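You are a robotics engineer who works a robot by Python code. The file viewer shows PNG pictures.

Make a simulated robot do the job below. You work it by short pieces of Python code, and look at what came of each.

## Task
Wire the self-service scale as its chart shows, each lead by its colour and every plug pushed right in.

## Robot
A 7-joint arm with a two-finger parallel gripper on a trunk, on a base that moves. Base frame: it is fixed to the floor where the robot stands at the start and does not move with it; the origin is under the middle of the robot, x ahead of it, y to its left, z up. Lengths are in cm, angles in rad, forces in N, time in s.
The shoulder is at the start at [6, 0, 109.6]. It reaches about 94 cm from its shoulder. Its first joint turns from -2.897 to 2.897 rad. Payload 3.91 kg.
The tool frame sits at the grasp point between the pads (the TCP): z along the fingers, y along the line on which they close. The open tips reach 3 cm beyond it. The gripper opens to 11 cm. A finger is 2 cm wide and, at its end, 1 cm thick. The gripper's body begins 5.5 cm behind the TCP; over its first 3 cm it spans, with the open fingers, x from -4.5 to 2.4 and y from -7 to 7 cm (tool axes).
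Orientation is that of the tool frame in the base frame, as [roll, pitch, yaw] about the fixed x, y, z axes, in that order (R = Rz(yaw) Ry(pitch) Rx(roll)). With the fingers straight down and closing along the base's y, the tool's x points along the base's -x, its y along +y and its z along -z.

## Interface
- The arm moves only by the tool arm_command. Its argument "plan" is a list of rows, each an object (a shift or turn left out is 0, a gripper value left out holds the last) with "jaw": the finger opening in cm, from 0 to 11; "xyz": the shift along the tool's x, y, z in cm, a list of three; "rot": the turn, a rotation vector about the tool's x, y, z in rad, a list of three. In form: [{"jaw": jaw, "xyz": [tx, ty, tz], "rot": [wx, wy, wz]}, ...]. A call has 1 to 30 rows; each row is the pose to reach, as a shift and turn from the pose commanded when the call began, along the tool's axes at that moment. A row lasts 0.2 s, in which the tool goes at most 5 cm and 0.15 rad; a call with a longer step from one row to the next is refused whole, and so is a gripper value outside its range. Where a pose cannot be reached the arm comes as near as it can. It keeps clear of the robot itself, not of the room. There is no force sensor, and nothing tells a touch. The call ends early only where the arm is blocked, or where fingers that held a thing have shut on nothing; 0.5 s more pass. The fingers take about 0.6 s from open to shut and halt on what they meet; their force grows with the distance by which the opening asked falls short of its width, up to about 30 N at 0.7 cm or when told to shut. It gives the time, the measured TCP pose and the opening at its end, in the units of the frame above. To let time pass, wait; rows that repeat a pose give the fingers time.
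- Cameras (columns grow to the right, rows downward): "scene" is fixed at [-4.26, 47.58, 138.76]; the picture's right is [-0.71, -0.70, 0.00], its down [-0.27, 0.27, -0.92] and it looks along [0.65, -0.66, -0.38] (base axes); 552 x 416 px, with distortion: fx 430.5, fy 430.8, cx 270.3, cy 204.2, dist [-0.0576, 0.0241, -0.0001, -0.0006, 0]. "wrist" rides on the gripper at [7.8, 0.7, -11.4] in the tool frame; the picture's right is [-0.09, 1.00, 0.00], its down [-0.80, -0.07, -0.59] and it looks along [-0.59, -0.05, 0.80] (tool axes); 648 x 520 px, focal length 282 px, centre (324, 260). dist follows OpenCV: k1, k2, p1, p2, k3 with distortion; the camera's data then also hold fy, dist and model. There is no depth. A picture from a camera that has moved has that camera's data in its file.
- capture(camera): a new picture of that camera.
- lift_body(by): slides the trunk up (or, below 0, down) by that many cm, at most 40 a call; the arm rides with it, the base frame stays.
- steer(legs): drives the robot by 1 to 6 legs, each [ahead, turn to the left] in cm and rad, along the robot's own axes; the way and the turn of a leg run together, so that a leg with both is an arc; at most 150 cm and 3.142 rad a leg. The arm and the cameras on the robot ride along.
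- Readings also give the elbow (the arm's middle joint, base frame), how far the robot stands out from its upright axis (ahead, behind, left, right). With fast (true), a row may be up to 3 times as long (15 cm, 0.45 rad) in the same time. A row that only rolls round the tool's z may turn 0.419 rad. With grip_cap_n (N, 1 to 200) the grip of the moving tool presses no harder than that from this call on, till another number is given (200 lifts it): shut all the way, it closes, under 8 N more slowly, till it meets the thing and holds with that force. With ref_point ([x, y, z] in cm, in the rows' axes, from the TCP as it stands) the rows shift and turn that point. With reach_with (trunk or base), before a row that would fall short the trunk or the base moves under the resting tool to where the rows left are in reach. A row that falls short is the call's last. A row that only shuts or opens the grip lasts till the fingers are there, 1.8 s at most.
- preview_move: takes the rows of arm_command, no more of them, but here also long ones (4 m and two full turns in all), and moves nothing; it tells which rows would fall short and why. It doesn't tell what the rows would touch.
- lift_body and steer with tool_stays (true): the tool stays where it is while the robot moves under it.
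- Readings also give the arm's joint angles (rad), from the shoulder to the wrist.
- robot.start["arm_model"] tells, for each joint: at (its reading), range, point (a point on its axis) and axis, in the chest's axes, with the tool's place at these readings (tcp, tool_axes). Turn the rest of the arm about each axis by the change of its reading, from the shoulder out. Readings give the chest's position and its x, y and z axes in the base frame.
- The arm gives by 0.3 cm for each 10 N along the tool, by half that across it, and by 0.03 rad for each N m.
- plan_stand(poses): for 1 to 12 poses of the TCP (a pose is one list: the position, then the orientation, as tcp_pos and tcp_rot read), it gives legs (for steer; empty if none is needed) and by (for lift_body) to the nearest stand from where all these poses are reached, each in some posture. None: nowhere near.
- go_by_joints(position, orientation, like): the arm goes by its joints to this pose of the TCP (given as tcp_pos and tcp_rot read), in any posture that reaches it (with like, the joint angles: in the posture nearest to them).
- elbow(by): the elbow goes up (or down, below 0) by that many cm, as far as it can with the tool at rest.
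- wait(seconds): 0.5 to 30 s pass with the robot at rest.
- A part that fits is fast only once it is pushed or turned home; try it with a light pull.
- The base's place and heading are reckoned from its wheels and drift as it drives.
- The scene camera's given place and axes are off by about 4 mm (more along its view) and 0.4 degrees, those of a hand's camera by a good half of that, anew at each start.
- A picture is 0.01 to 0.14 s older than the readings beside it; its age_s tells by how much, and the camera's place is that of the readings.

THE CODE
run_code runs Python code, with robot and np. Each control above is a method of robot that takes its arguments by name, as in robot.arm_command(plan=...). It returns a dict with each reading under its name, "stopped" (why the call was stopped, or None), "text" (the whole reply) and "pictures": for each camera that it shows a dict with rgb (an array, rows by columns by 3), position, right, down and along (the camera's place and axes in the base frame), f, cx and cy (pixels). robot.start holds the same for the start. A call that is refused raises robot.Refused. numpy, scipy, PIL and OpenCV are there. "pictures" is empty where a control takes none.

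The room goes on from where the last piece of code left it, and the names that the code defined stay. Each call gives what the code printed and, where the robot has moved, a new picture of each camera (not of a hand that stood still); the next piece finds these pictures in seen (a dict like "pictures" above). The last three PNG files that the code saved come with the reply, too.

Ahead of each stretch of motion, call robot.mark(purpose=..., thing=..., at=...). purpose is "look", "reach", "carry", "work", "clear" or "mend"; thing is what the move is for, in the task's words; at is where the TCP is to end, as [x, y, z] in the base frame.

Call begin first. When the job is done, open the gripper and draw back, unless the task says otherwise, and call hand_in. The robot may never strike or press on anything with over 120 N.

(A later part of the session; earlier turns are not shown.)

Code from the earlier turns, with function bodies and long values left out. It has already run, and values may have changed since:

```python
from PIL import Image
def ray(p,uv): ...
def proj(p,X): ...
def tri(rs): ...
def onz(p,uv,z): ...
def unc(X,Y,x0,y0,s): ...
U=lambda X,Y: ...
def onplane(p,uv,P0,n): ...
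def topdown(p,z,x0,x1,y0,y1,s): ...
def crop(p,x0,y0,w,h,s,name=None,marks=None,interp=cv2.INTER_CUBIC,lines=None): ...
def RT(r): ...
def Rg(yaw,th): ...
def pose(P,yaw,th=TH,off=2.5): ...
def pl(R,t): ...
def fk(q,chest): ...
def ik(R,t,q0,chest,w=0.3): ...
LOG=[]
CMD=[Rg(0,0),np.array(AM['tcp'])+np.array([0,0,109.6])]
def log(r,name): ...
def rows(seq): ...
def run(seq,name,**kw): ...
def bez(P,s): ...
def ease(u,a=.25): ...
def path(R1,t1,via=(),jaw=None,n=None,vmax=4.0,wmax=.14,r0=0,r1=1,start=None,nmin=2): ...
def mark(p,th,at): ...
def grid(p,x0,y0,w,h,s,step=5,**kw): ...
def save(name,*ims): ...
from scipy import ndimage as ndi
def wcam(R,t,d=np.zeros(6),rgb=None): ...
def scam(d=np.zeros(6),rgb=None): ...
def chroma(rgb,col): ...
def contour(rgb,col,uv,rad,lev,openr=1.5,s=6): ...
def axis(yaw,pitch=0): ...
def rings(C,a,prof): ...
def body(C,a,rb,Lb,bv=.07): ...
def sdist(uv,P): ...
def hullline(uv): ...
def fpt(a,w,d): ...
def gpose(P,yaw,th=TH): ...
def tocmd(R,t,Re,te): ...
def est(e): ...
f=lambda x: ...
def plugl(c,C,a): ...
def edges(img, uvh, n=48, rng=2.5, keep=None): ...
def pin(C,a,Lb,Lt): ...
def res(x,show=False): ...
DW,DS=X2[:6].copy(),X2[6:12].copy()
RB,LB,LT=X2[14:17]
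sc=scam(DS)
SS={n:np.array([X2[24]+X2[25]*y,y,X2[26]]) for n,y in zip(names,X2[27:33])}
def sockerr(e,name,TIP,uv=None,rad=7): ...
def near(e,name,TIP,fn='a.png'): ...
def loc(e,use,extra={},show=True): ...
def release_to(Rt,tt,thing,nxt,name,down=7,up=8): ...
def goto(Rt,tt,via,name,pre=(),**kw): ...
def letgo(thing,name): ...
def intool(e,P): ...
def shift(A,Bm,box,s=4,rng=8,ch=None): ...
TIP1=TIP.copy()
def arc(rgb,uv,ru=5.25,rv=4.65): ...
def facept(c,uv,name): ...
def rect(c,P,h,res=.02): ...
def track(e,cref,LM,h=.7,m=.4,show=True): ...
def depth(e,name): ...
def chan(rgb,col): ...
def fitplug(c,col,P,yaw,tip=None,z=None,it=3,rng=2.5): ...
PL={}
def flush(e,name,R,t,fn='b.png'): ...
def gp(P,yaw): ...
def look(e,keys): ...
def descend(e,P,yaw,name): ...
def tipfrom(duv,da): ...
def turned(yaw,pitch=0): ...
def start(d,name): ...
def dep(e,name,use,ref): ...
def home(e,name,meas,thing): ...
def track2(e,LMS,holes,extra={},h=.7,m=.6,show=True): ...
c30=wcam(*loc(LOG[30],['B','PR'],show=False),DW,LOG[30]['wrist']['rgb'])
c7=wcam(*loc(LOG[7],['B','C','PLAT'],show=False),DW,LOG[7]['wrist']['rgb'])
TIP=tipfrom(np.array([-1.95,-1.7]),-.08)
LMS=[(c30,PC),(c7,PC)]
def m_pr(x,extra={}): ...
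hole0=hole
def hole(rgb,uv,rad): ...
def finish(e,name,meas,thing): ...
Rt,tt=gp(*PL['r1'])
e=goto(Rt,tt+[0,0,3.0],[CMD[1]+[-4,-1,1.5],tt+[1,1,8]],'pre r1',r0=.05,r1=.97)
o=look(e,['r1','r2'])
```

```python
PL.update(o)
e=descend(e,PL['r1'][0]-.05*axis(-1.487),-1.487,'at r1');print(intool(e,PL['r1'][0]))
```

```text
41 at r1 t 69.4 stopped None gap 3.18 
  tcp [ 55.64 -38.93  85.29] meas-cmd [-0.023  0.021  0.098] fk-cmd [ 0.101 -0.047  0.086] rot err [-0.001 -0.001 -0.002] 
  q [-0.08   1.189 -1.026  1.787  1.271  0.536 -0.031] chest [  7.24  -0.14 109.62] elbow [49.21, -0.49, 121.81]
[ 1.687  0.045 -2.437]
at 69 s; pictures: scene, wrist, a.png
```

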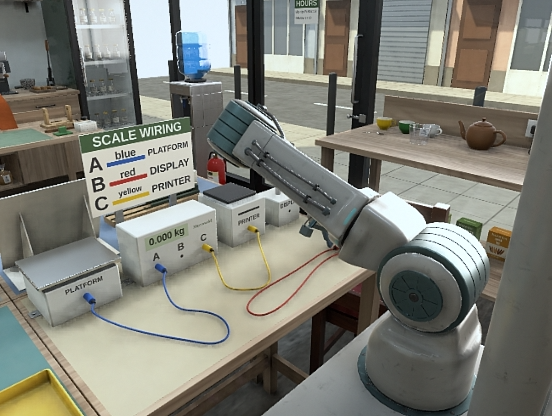

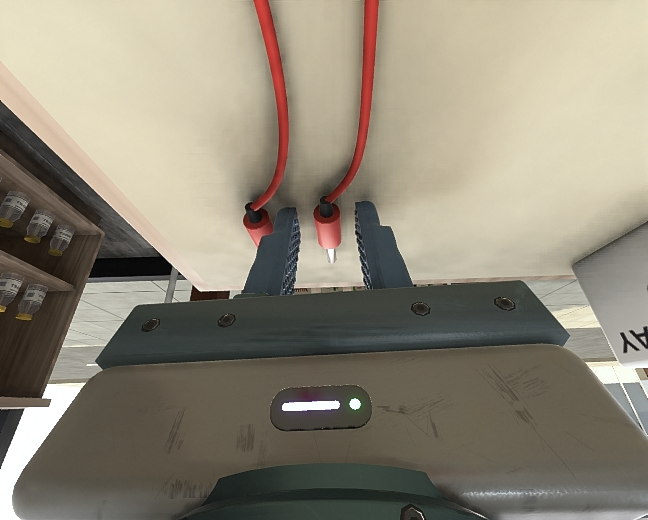

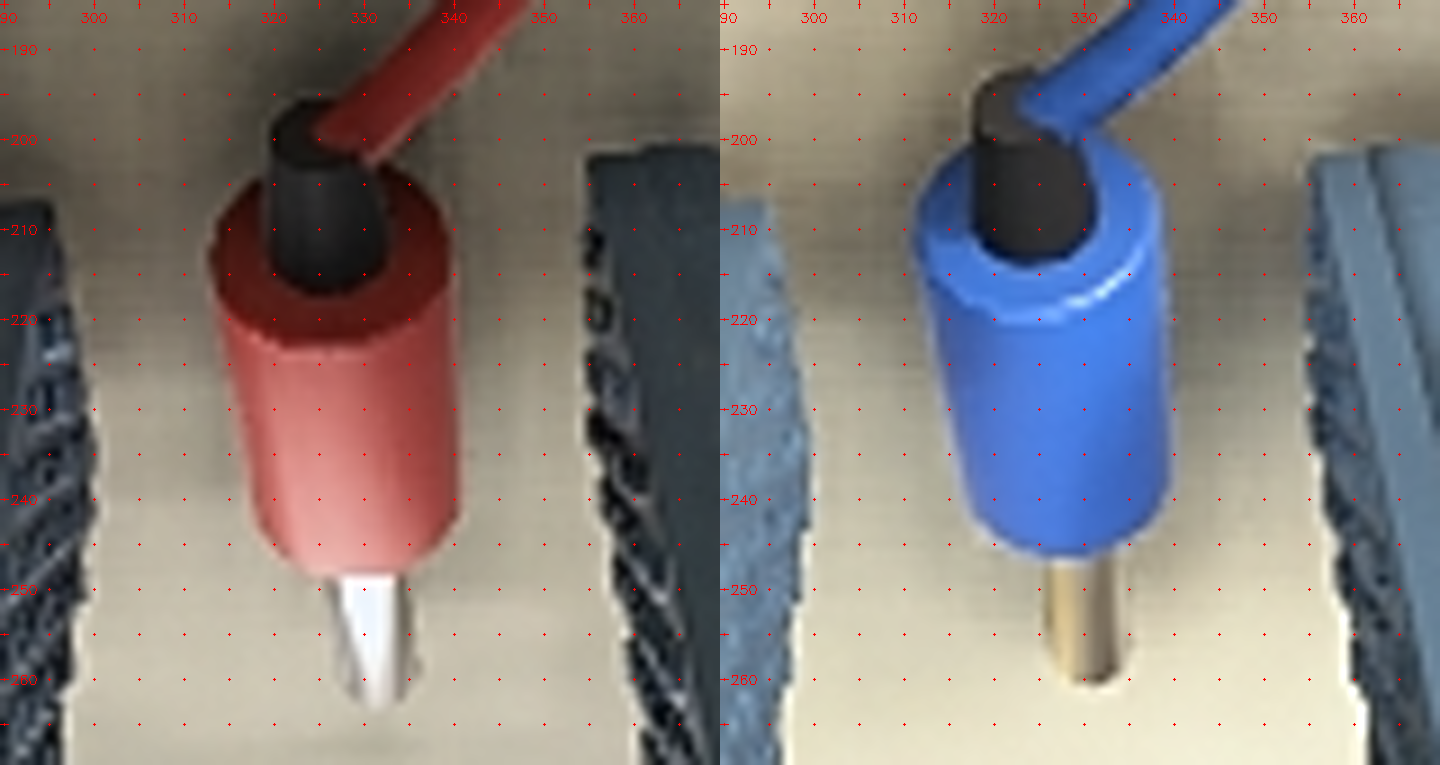

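```python
e=run([(CMD[0],CMD[1]+.08*axis(-1.487)+[0,0,.02],0)],'grip r1');eg=e
assert 1.2<e['gap']<1.5
print(intool(eg,PL['r1'][0]))
Rt,tt=LOG[4]['cR'],LOG[4]['ct']+SS['B']-SS['A']+[0.1,0.0,-.05]
mark('carry','red lead, plug for socket B',tt)
e=goto(Rt,tt,[CMD[1]+[1,0,11],np.array([68,-24,99]),tt+[-5,-1,4]],'pre B',r0=.08,r1=.85,vmax=3.6)
TIP=TIP1.copy();near(e,'B',TIP)
save('b.png',grid(eg['wrist'],290,185,80,85,9),grid(LOG[3]['wrist'],290,185,80,85,9))
```

```text
42 grip r1 t 70.0 stopped None gap 1.32 
  tcp [ 55.57 -39.1   85.27] meas-cmd [-0.1   -0.07   0.058] fk-cmd [ 0.105 -0.112  0.069] rot err [-0.001 -0.001 -0.002] 
  q [-0.077  1.19  -1.026  1.784  1.271  0.536 -0.031] chest [  7.24  -0.14 109.62] elbow [49.15, -0.64, 121.95]
[ 1.539  0.047 -2.442]
20 every row is in reach
43 pre B t 74.3 stopped None gap 1.32 
  tcp [69.27 -3.82 88.57] meas-cmd [ 0.262 -0.088 -0.033] fk-cmd [ 0.09  -0.051  0.052] rot err [-0.001 -0.001 -0.002] 
  q [-0.293  0.764 -0.473  1.953  1.566  0.314 -1.475] chest [  7.08  -0.05 109.7 ] elbow [41.24, 6.55, 134.89]
at 74 s; pictures: scene, wrist, a.png, b.png
```

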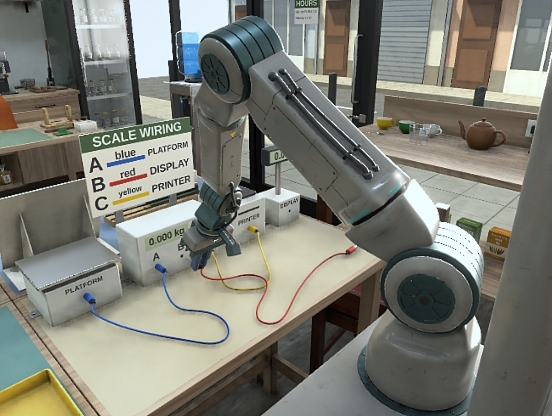

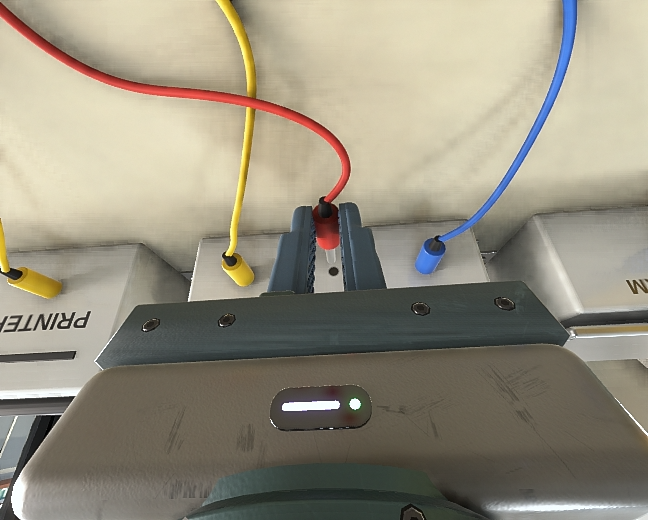

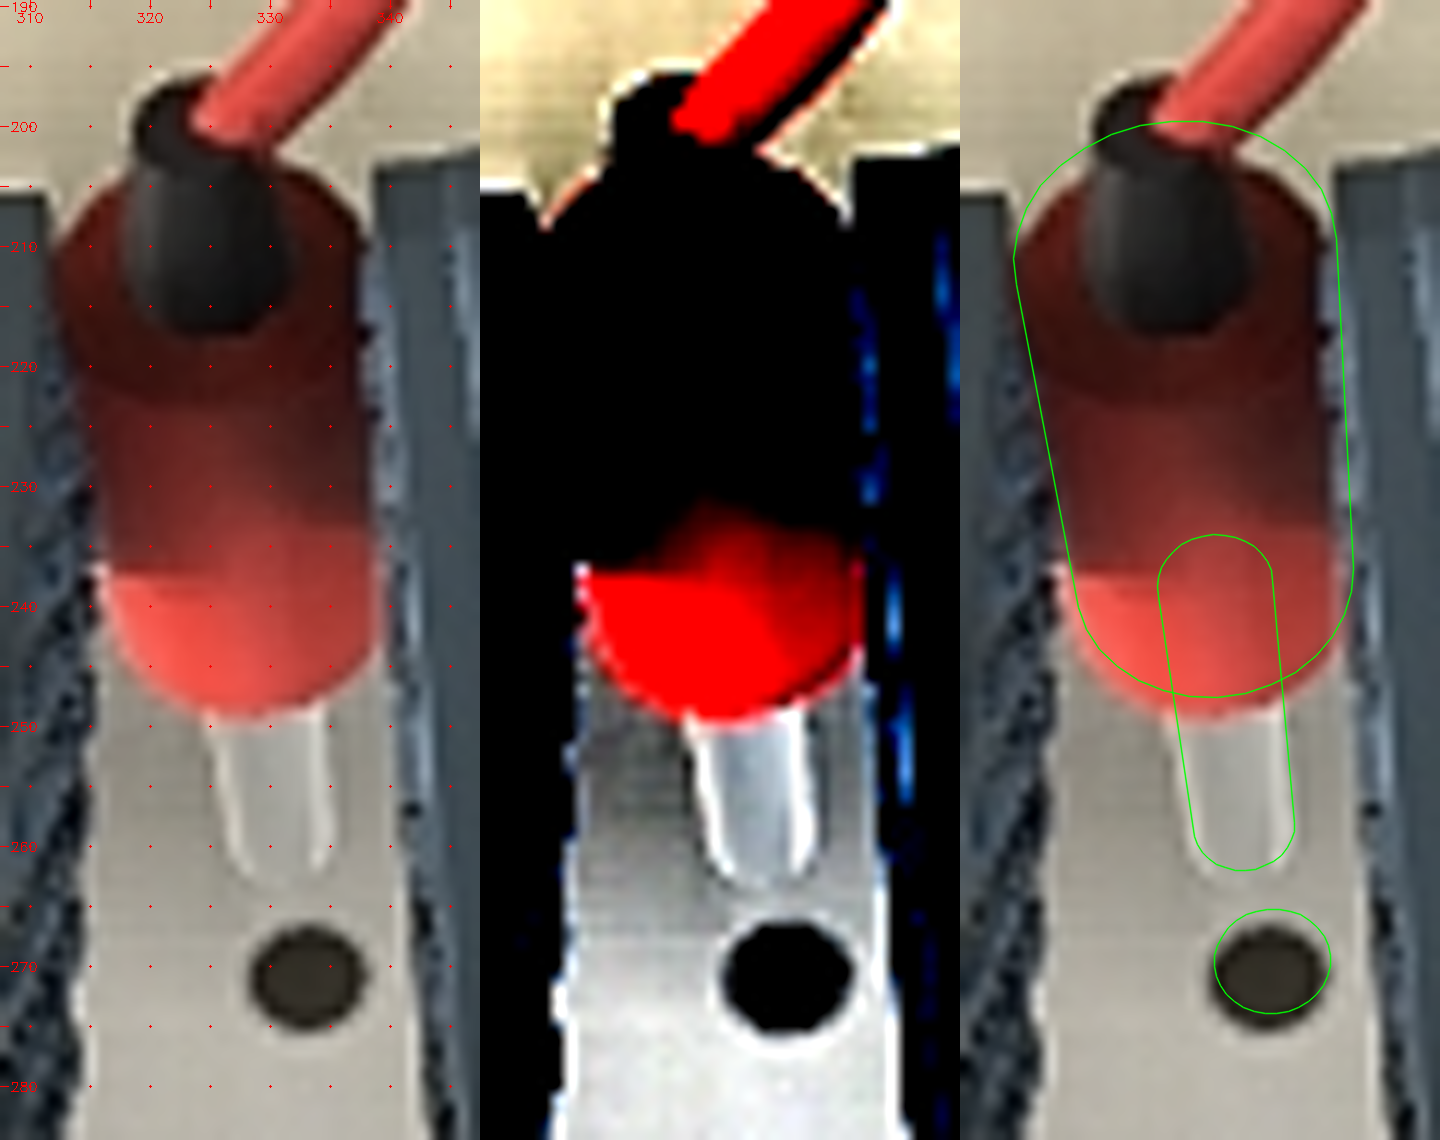

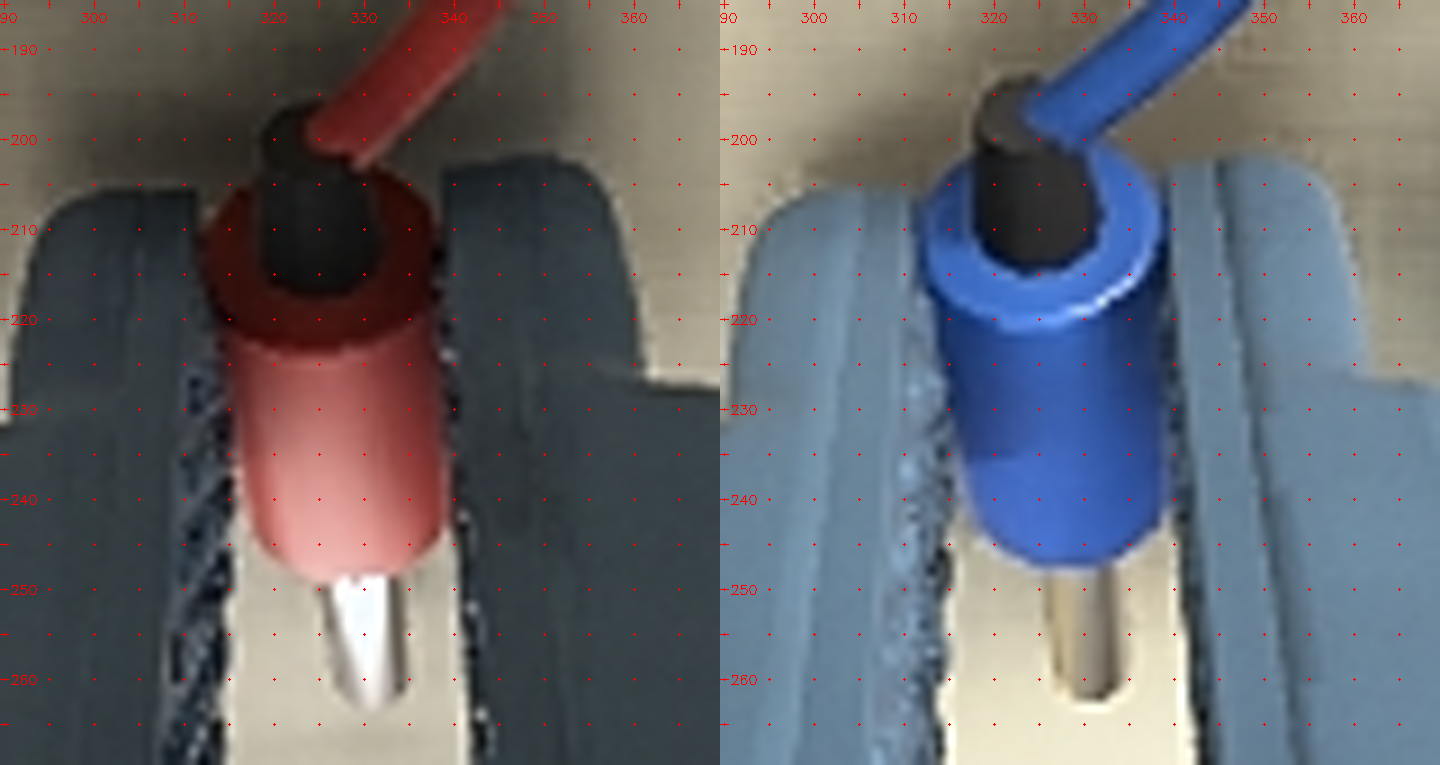

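```python
print(shift(LOG[4]['wrist']['rgb'],e['wrist']['rgb'],(323,251,339,263),rng=3))
TIP=tipfrom(np.array([-.3,1.3]),.27)
HOFF=np.array([0,0,.1])
c24=wcam(*loc(LOG[24],['B','C','PR'],show=False),DW,LOG[24]['wrist']['rgb']);c26=wcam(*loc(LOG[26],['B','PR'],show=False),DW,LOG[26]['wrist']['rgb']);c4=wcam(*loc(LOG[4],['A','B','C','PLAT'],show=False),DW,LOG[4]['wrist']['rgb'])
c29=wcam(*loc(LOG[29],['B','PR'],show=False),DW,LOG[29]['wrist']['rgb'])
c=wcam(*est(e),DW,e['wrist']['rgb'])
PP=facept(c,(80,319),'B');K1=facept(c,(201,240),'B');K2=facept(c,(470,221),'B');K3=facept(c,(535,217),'B')
LMB=[(c29,PP),(c30,PP),(c4,K1),(c26,K2),(c4,K3)]
R,t=track2(e,LMB,['B']);d=SS['B']-(R@TIP+t);print(d)
R,t=track2(e,LMB[:2],['B']);d2=SS['B']-(R@TIP+t);print(d2)
def m_b(x,extra={}):
    R,t=track2(x,LMB,[],extra);d=SS['B']-(R@TIP+t)
    print(' socket-tip',d,'pose-cmd',t-x['ct'],'slip',shift(LOG[43]['wrist']['rgb'],x['wrist']['rgb'],(315,200,335,220))[0]);return d
if np.abs(d-d2).max()<.15:
    d=(d+d2)/2+[0,0,.07]
    mark('work','red lead, push plug into socket B',CMD[1]+d+[2.83,0,0])
    e=run(path(CMD[0],CMD[1]+d-[.5,0,0],n=3),'mouth B');near(e,'B',TIP);d=m_b(e)
```

```text
(array([-0.513,  0.648]), np.float32(0.8013019))
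 ncc [0.976 0.977 0.854 0.873 1.   ] delta [-0.043  0.041 -0.113] [-1.504 -0.856  1.652] res [-0.2  0.1 -0.2  0.1  3.  -0.1  0.  -0.3 -0.6  0.2]
[1.762 0.062 0.041]
 ncc [0.976 0.977 1.   ] delta [-0.019  0.034 -0.107] [-1.494  0.322  0.869] res [ 0.   0.   0.   0.  -0.  -0.1]
[1.741 0.073 0.042]
44 mouth B t 75.2 stopped None gap 1.32 
  tcp [70.33 -3.81 88.62] meas-cmd [ 0.071 -0.145 -0.094] fk-cmd [-0.023 -0.117 -0.023] rot err [-0.001 -0.001 -0.002] 
  q [-0.302  0.785 -0.489  1.911  1.492  0.328 -1.388] chest [  7.08  -0.05 109.7 ] elbow [41.88, 6.89, 134.13]
 ncc [0.976 0.972 0.858 0.846] delta [ 0.033  0.24  -0.1  ] [-1.706 -1.177 -6.482] res [ 0.4 -0.4 -1.   0.7  0.7 -0.2 -0.2 -0. ]
 socket-tip [ 0.553 -0.088  0.002] pose-cmd [-0.05   0.233 -0.212] slip [0.039 0.001]
at 75 s; pictures: scene, wrist, a.png
```

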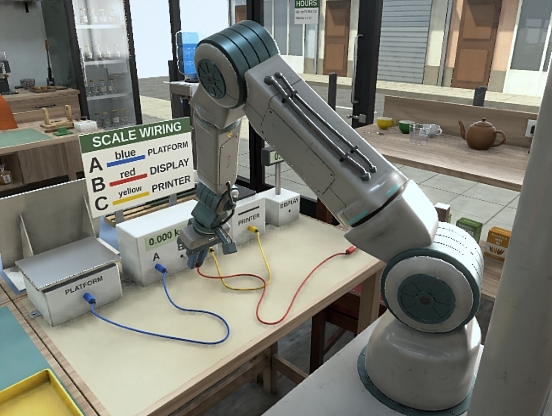

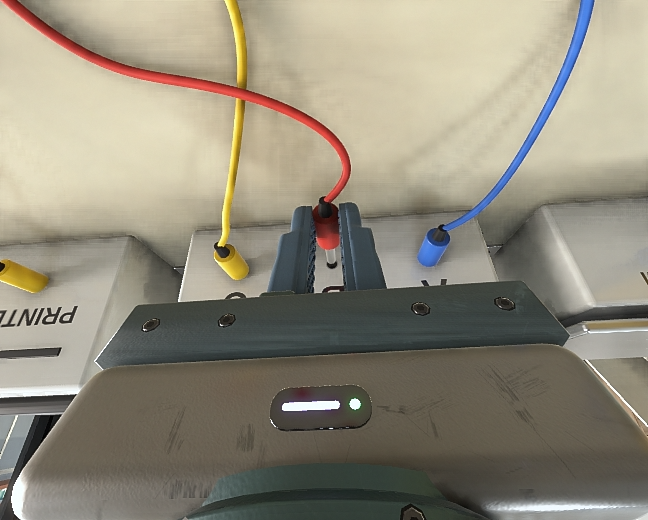

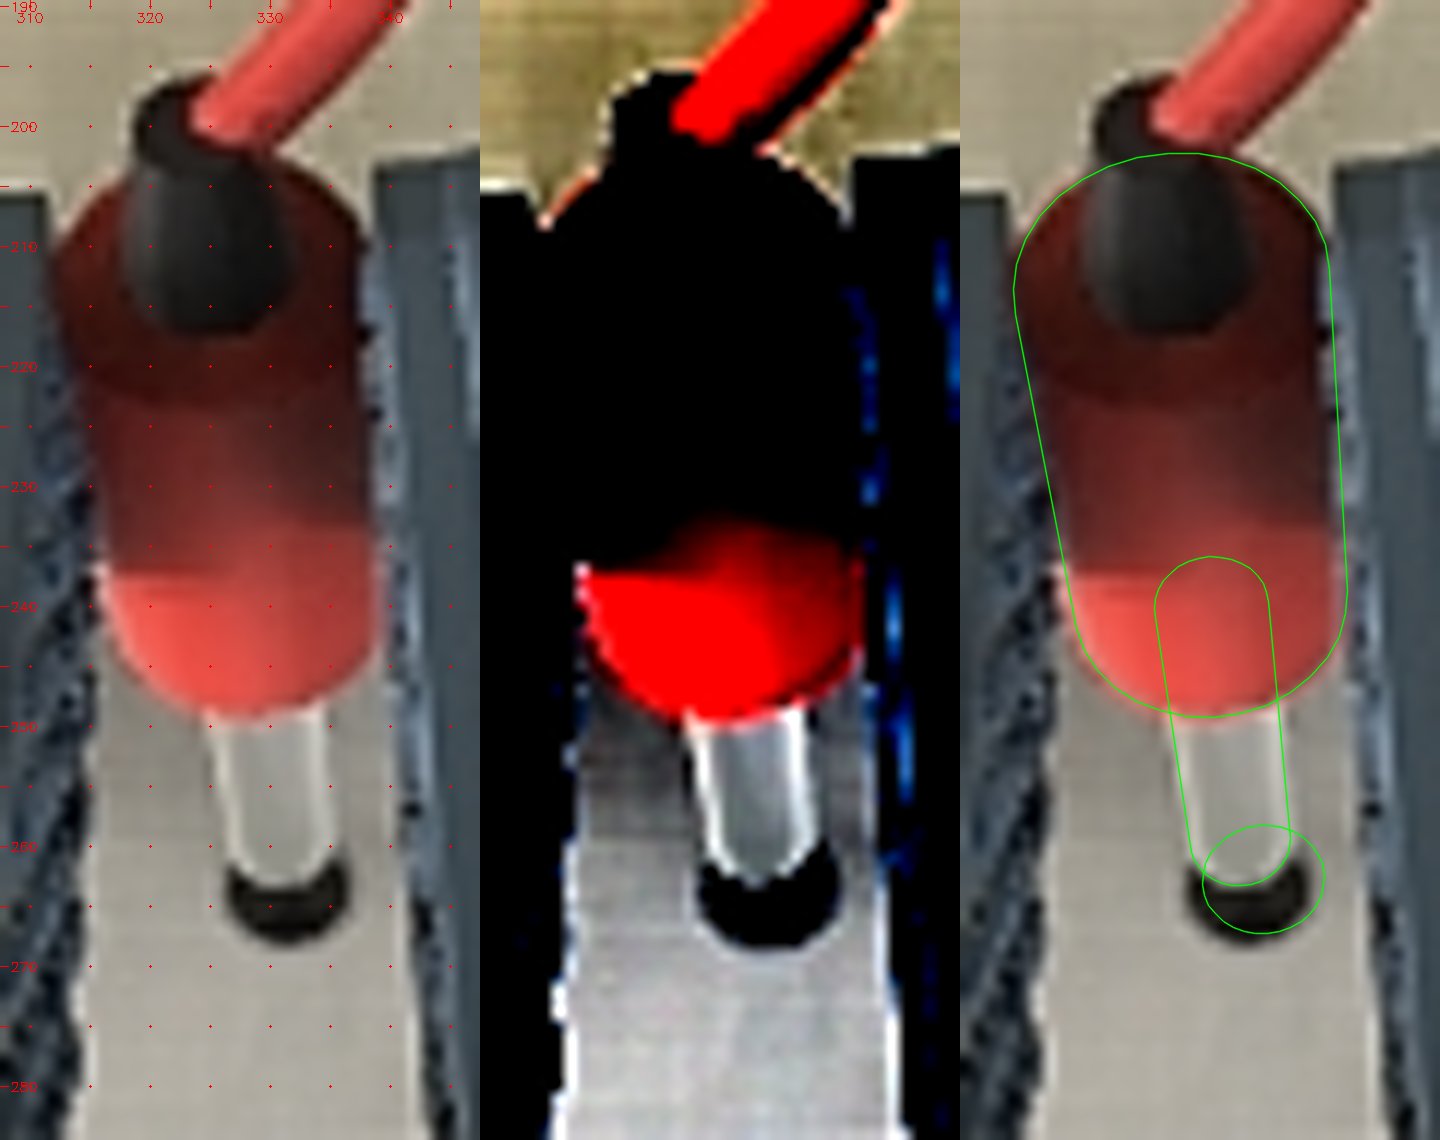

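```python
h=arc(e['wrist']['rgb'],(331.4,263.5));R,t=track2(e,LMB[:2],[],{'B':h});d=SS['B']-(R@TIP+t);print(d)
c44=wcam(R,t,DW,e['wrist']['rgb']);LMB=[(c44,P) for P in(PP,K1,K2,K3)]
e=start(d,'B');d=m_b(e)
```

```text
arc [331.482 263.651] 0.07
 ncc [0.976 0.972 1.   ] delta [-0.001  0.098 -0.064] [ 1.155  0.047 -0.234] res [ 0.7 -0.6 -0.7  0.5  0.   0. ]
[ 0.589  0.009 -0.026]
45 start B t 76.1 stopped None gap 1.32 
  tcp [71.23 -3.94 88.66] meas-cmd [-0.038 -0.284 -0.028] fk-cmd [-0.031 -0.048 -0.006] rot err [-0.001 -0.001  0.   ] 
  q [-0.305  0.803 -0.497  1.876  1.454  0.34  -1.339] chest [  7.07  -0.04 109.7 ] elbow [42.27, 7.24, 133.68]
 ncc [0.979 0.872 0.958 0.972] delta [-0.084  0.013 -0.094] [ 0.177  1.077 -0.027] res [ 0.2 -0.3 -0.8  0.4  5.  -0.2 -0.8  0.1]
 socket-tip [-0.344  0.015  0.003] pose-cmd [-0.164  0.065 -0.19 ] slip [ 0.014 -0.016]
at 76 s; pictures: scene, wrist, a.png
```

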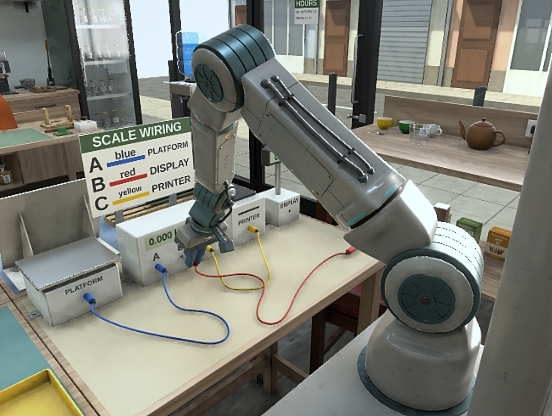

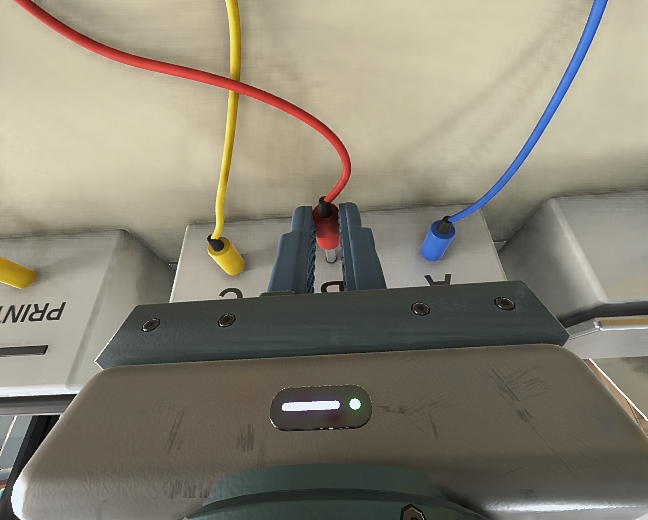

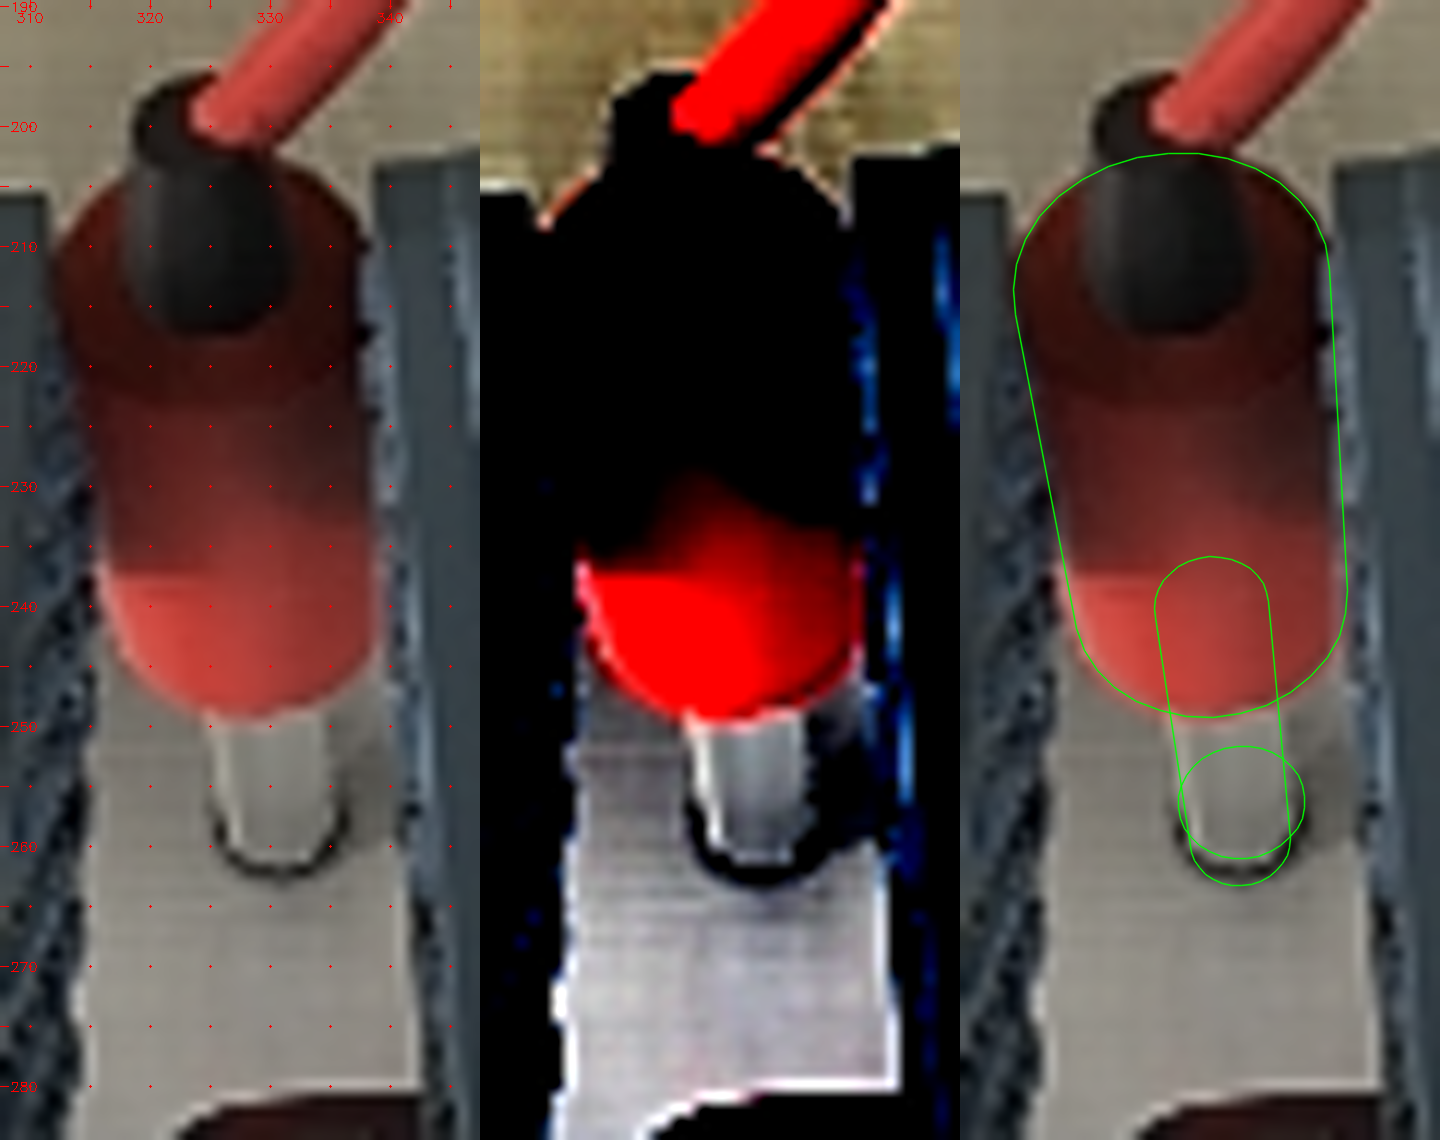

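```python
e=run(path(CMD[0],CMD[1]+[2.83+d[0]+.75,0,0],n=7),'home B')
LMB=[(c44,PP),(c7,SS['C']+[0,-.3,2.2]),(c7,SS['C']+[0,.3,3.0]),(c29,SS['A']+[0,0,2.5]),(c29,SS['A']+[0,0,2.8])]
e=finish(e,'B',m_b,'red lead, light pull on the plug in socket B')
Image.fromarray(topdown(scam(DS,e['scene']['rgb']),82.4,40,85,-55,35,13)).save('td.png')
L=plugl(sc,PL['r2'][0],axis(PL['r2'][1]));save('b.png',grid(e['scene'],320,230,50,45,12,lines=L),grid(LOG[13]['scene'],320,230,50,45,12,lines=L))
```

```text
46 home B t 77.9 stopped None gap 1.32 
  tcp [73.91 -3.9  88.8 ] meas-cmd [-0.594 -0.244  0.112] fk-cmd [-0.53  -0.028  0.014] rot err [-0.001  0.016  0.001] 
  q [-0.351  0.876 -0.585  1.759  1.318  0.433 -1.145] chest [  7.05  -0.02 109.64] elbow [43.19, 8.72, 131.4]
 ncc [0.913 0.979 0.83  0.985 0.986] delta [-0.161  0.033 -0.124] [-1.794  0.351 -3.901] res [-0.2 -0.  -0.  -0.9  0.3  1.  -0.   0.1 -0.1 -0.1]
 socket-tip [-2.978  0.007  0.062] pose-cmd [-0.721  0.086 -0.14 ] slip [-0.138 -0.291]
47 press B t 78.2 stopped None gap 1.32 
  tcp [73.91 -3.9  88.8 ] meas-cmd [-0.794 -0.244  0.112] fk-cmd [-0.762 -0.049 -0.034] rot err [-0.001  0.018  0.001] 
  q [-0.353  0.878 -0.588  1.758  1.314  0.435 -1.14 ] chest [  7.04  -0.02 109.64] elbow [43.2, 8.84, 131.32]
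 ncc [0.911 0.982 0.835 0.982 0.982] delta [-0.119  0.054 -0.086] [-1.372  0.31  -4.389] res [-0.2 -0.3 -0.1 -0.4  0.4  1.5 -0.  -0.1 -0.1 -0.2]
 socket-tip [-2.991  0.013  0.087] pose-cmd [-0.902  0.086 -0.15 ] slip [-0.158 -0.372]
48 pull B t 79.0 stopped None gap 1.32 
  tcp [73.88 -3.88 88.77] meas-cmd [ 0.135 -0.224  0.082] fk-cmd [ 0.193 -0.046 -0.115] rot err [-0.002  0.002 -0.002] 
  q [-0.342  0.864 -0.565  1.777  1.349  0.407 -1.183] chest [  7.26  -0.08 109.53] elbow [42.98, 8.46, 132.11]
 ncc [0.953 0.983 0.838 0.983 0.984] delta [ 0.062  0.004 -0.139] [-2.116  0.082 -2.786] res [-0.2 -0.3  0.2  0.2  0.1  0.4 -0.1 -0.2 -0.1 -0.1]
 socket-tip [-2.984  0.011  0.024] pose-cmd [ 0.015  0.098 -0.174] slip [-0.095  0.015]
at 79 s; pictures: scene, wrist, a.png, td.png, b.png
```

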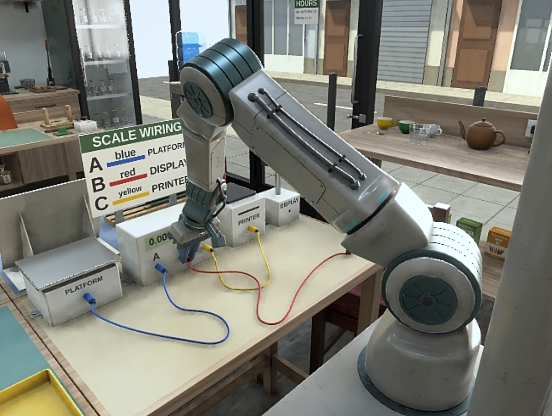

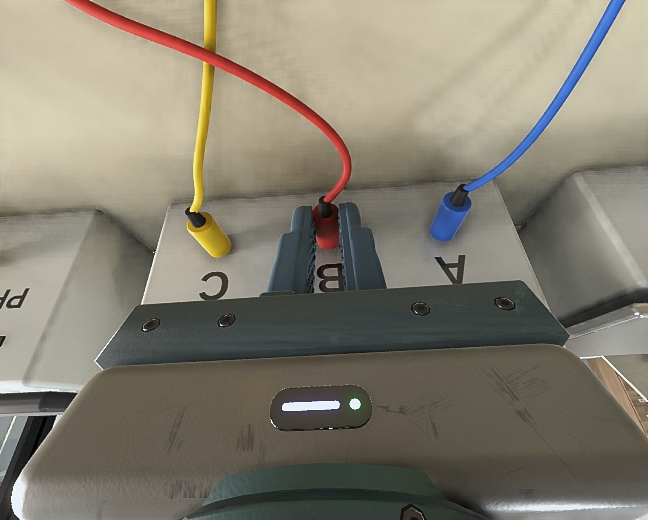

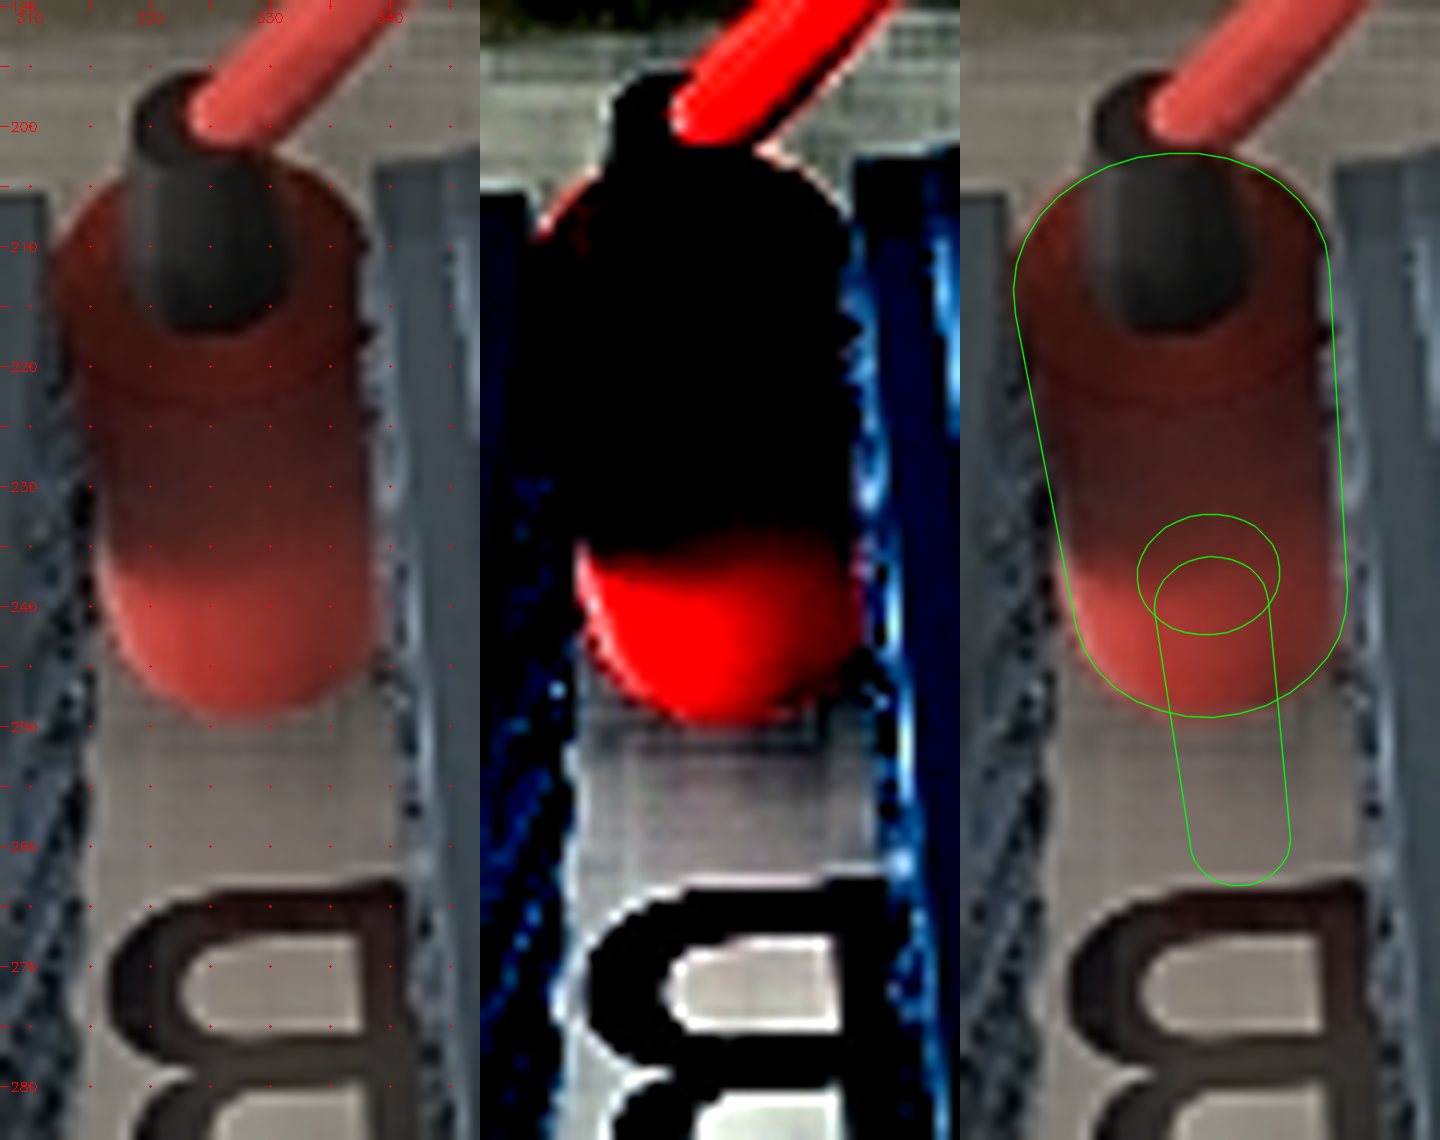

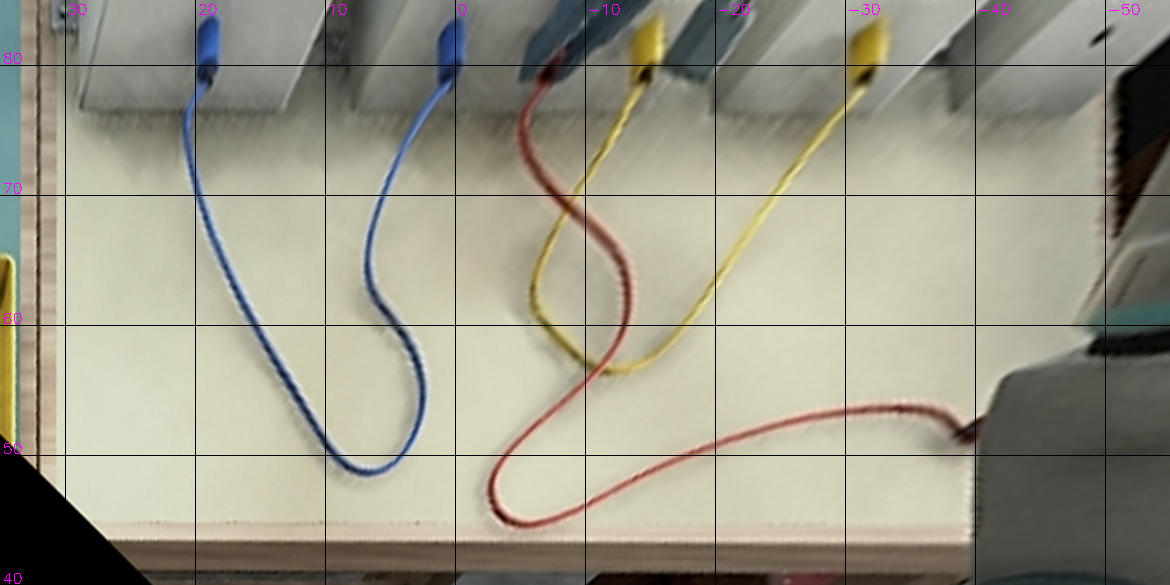

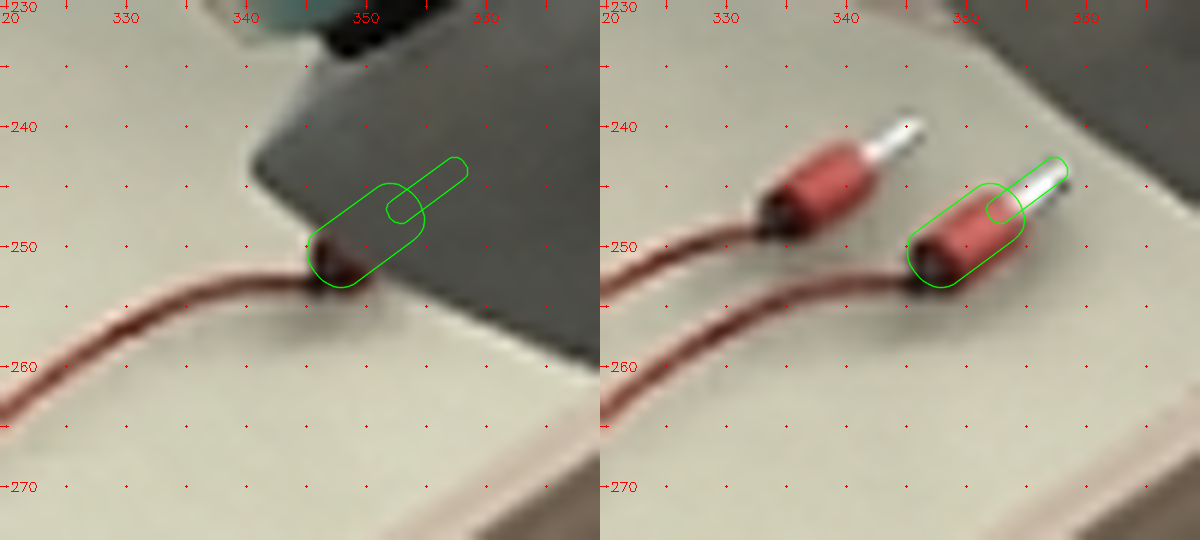

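```python
e=letgo('red lead, plug in socket B','off B');RB_,tB_=track2(e,LMB,[]);c=wcam(RB_,tB_,DW,e['wrist']['rgb'])
L=[plugl(c,SS[n]-[LB/2,0,0],axis(0))[0] for n in 'ABC']
Image.fromarray(np.vstack([crop(c,205,165,240,90,6),crop(c,205,165,240,90,6,lines=L)])).save('b.png')
Rt,tt=LOG[42]['cR'],LOG[42]['ct']+PL['r2'][0]-PL['r1'][0]+LOG[42]['cR']@[0,.03,0]
mark('reach','red lead, second plug',tt)
e=goto(Rt,tt,[CMD[1]+[-3,-2,4],tt+[0,0,10]],'at r2',r0=.1,r1=.88,nmin=14)
save('a.png',grid(e['wrist'],290,185,80,85,9),grid(LOG[41]['wrist'],290,185,80,85,9));print(intool(e,PL['r2'][0]))
```

```text
49 off B t 80.5 stopped None gap 3.23 
  tcp [71.83 -3.87 91.85] meas-cmd [ 0.285 -0.214 -0.038] fk-cmd [ 0.238 -0.182 -0.079] rot err [-0.002 -0.    -0.002] 
  q [-0.375  0.768 -0.599  1.861  1.299  0.41  -1.164] chest [  7.24  -0.07 109.54] elbow [40.29, 8.37, 134.8]
 ncc [0.974 0.973 0.975 0.963 0.965] delta [ 0.071  0.162 -0.203] [-0.749  0.071 -1.515] res [-0.1  0.3  0.1  0.1  0.2 -0.8 -0.1  0.1 -0.1  0.1]
20 every row is in reach
50 at r2 t 84.9 stopped None gap 3.23 
  tcp [ 51.89 -39.58  85.34] meas-cmd [ 0.073 -0.218  0.128] fk-cmd [ 0.232 -0.283  0.183] rot err [ 0.    -0.    -0.004] 
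  q [-0.028  1.115 -0.974  1.881  1.328  0.459 -0.185] chest [  7.23  -0.1  109.52] elbow [48.23, -2.08, 124.51]
[ 1.319 -0.092 -2.655]
at 85 s; pictures: scene, wrist, b.png, a.png
```

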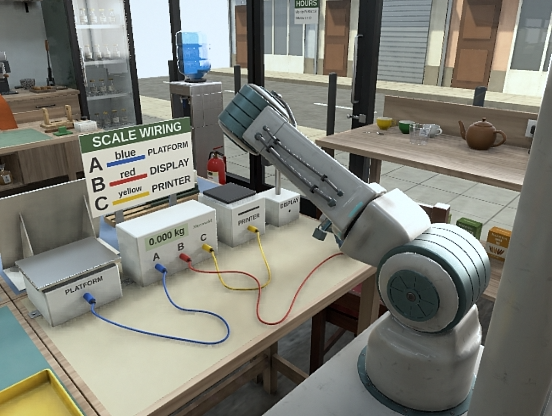

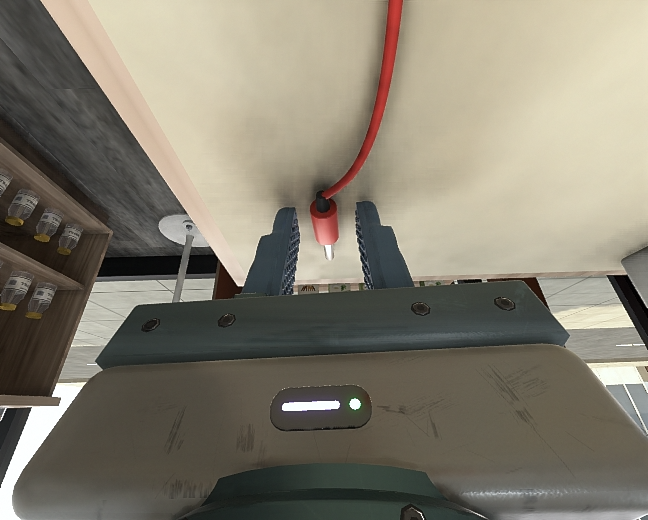

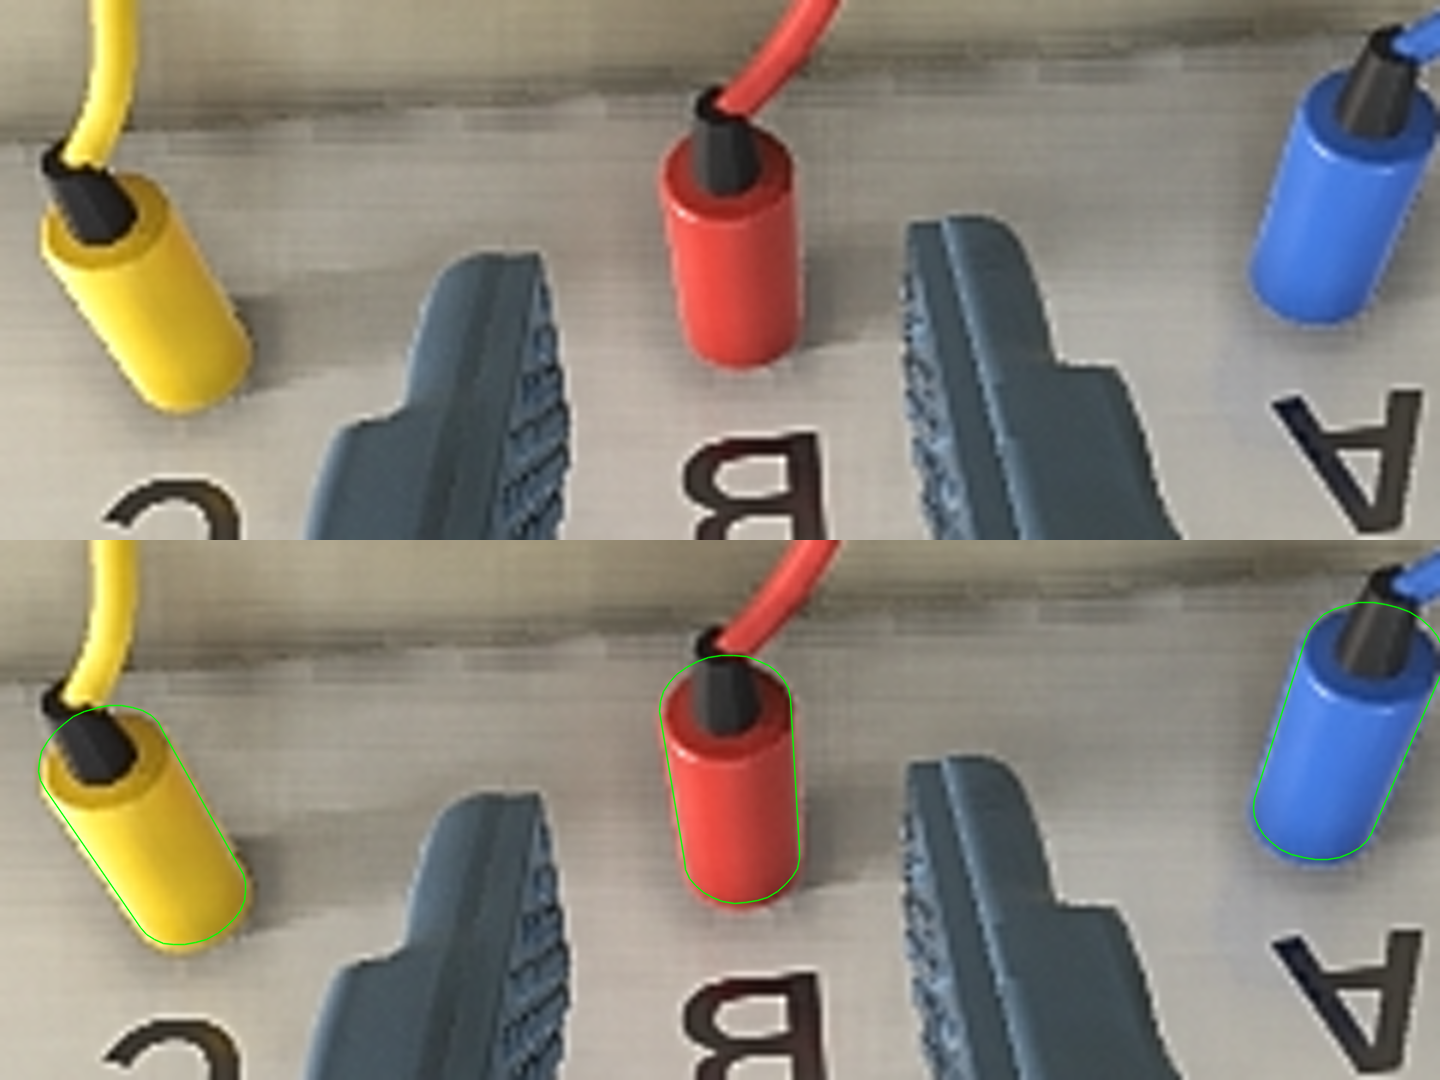

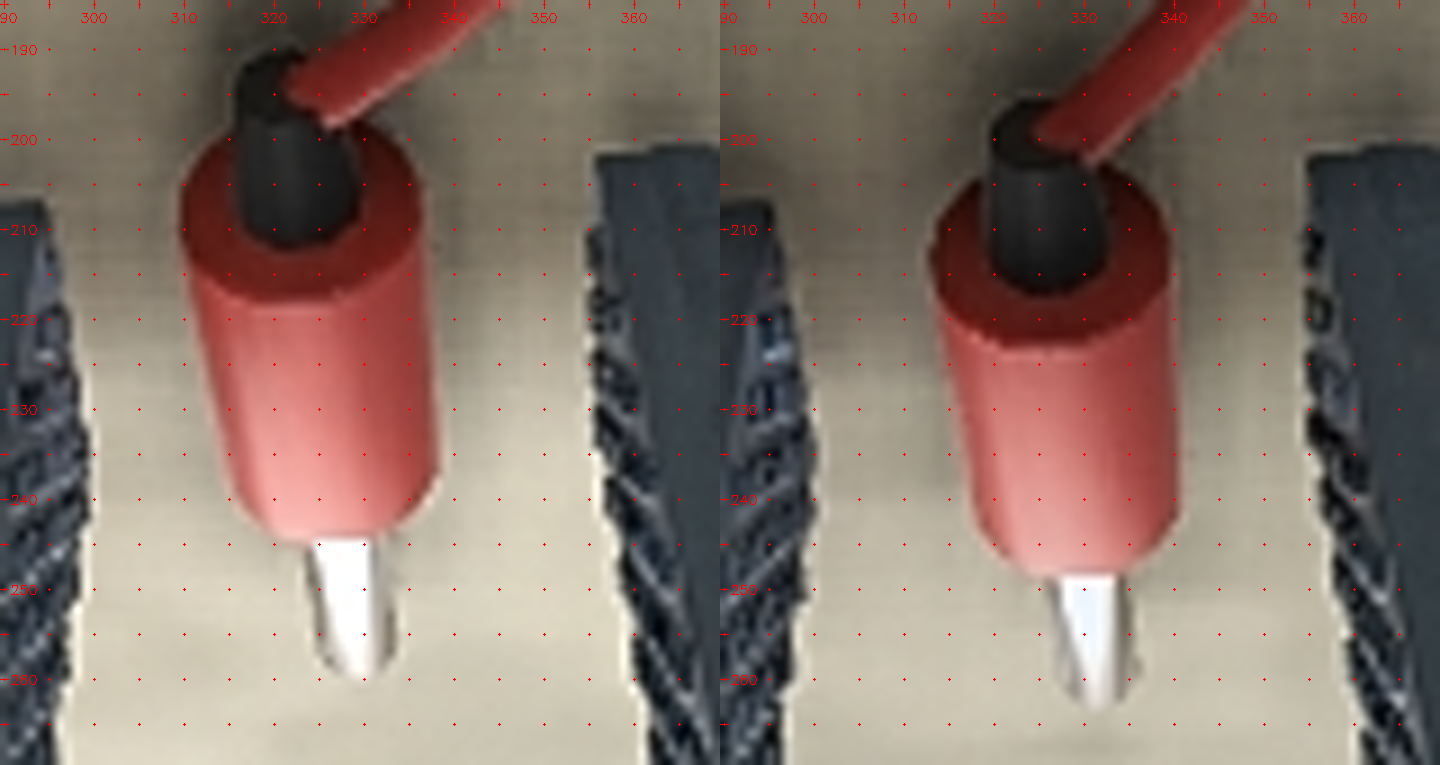

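```python
e=run([(CMD[0],CMD[1]-.1*axis(-1.487)+CMD[0]@[0,-.07,0],0)],'grip r2');eg=e
assert 1.2<e['gap']<1.5
print(intool(eg,PL['r2'][0]))
Rt,tt=LOG[4]['cR'],LOG[33]['ct']+SS['D']-SS['PR']+[0.0,0.0,0]
mark('carry','red lead, plug for DISPLAY',tt)
e=goto(Rt,tt,[CMD[1]+[0,0,6],tt+[-6,0,1.5]],'pre D',r0=.08,r1=.95)
TIP=TIP1.copy();near(e,'D',TIP)
save('b.png',grid(eg['wrist'],290,185,80,85,9),grid(LOG[42]['wrist'],290,185,80,85,9))
```

```text
51 grip r2 t 85.7 stopped None gap 1.36 
  tcp [ 51.87 -39.48  85.39] meas-cmd [ 0.131 -0.212  0.178] fk-cmd [ 0.226 -0.206  0.069] rot err [ 0.     0.002 -0.005] 
  q [-0.03   1.115 -0.972  1.885  1.33   0.457 -0.187] chest [  7.22  -0.09 109.52] elbow [48.23, -2.08, 124.51]
[ 1.488 -0.028 -2.539]
15 every row is in reach
52 pre D t 89.0 stopped None gap 1.35 
  tcp [ 69.05 -43.65  88.83] meas-cmd [-0.001 -0.175  0.074] fk-cmd [ 0.18   0.039 -0.038] rot err [ 0.007 -0.    -0.002] 
  q [ 0.408  1.127 -0.649  1.223  1.243  0.894 -1.463] chest [  7.24   0.04 109.62] elbow [45.12, -15.93, 123.17]
at 89 s; pictures: scene, wrist, a.png, b.png
```

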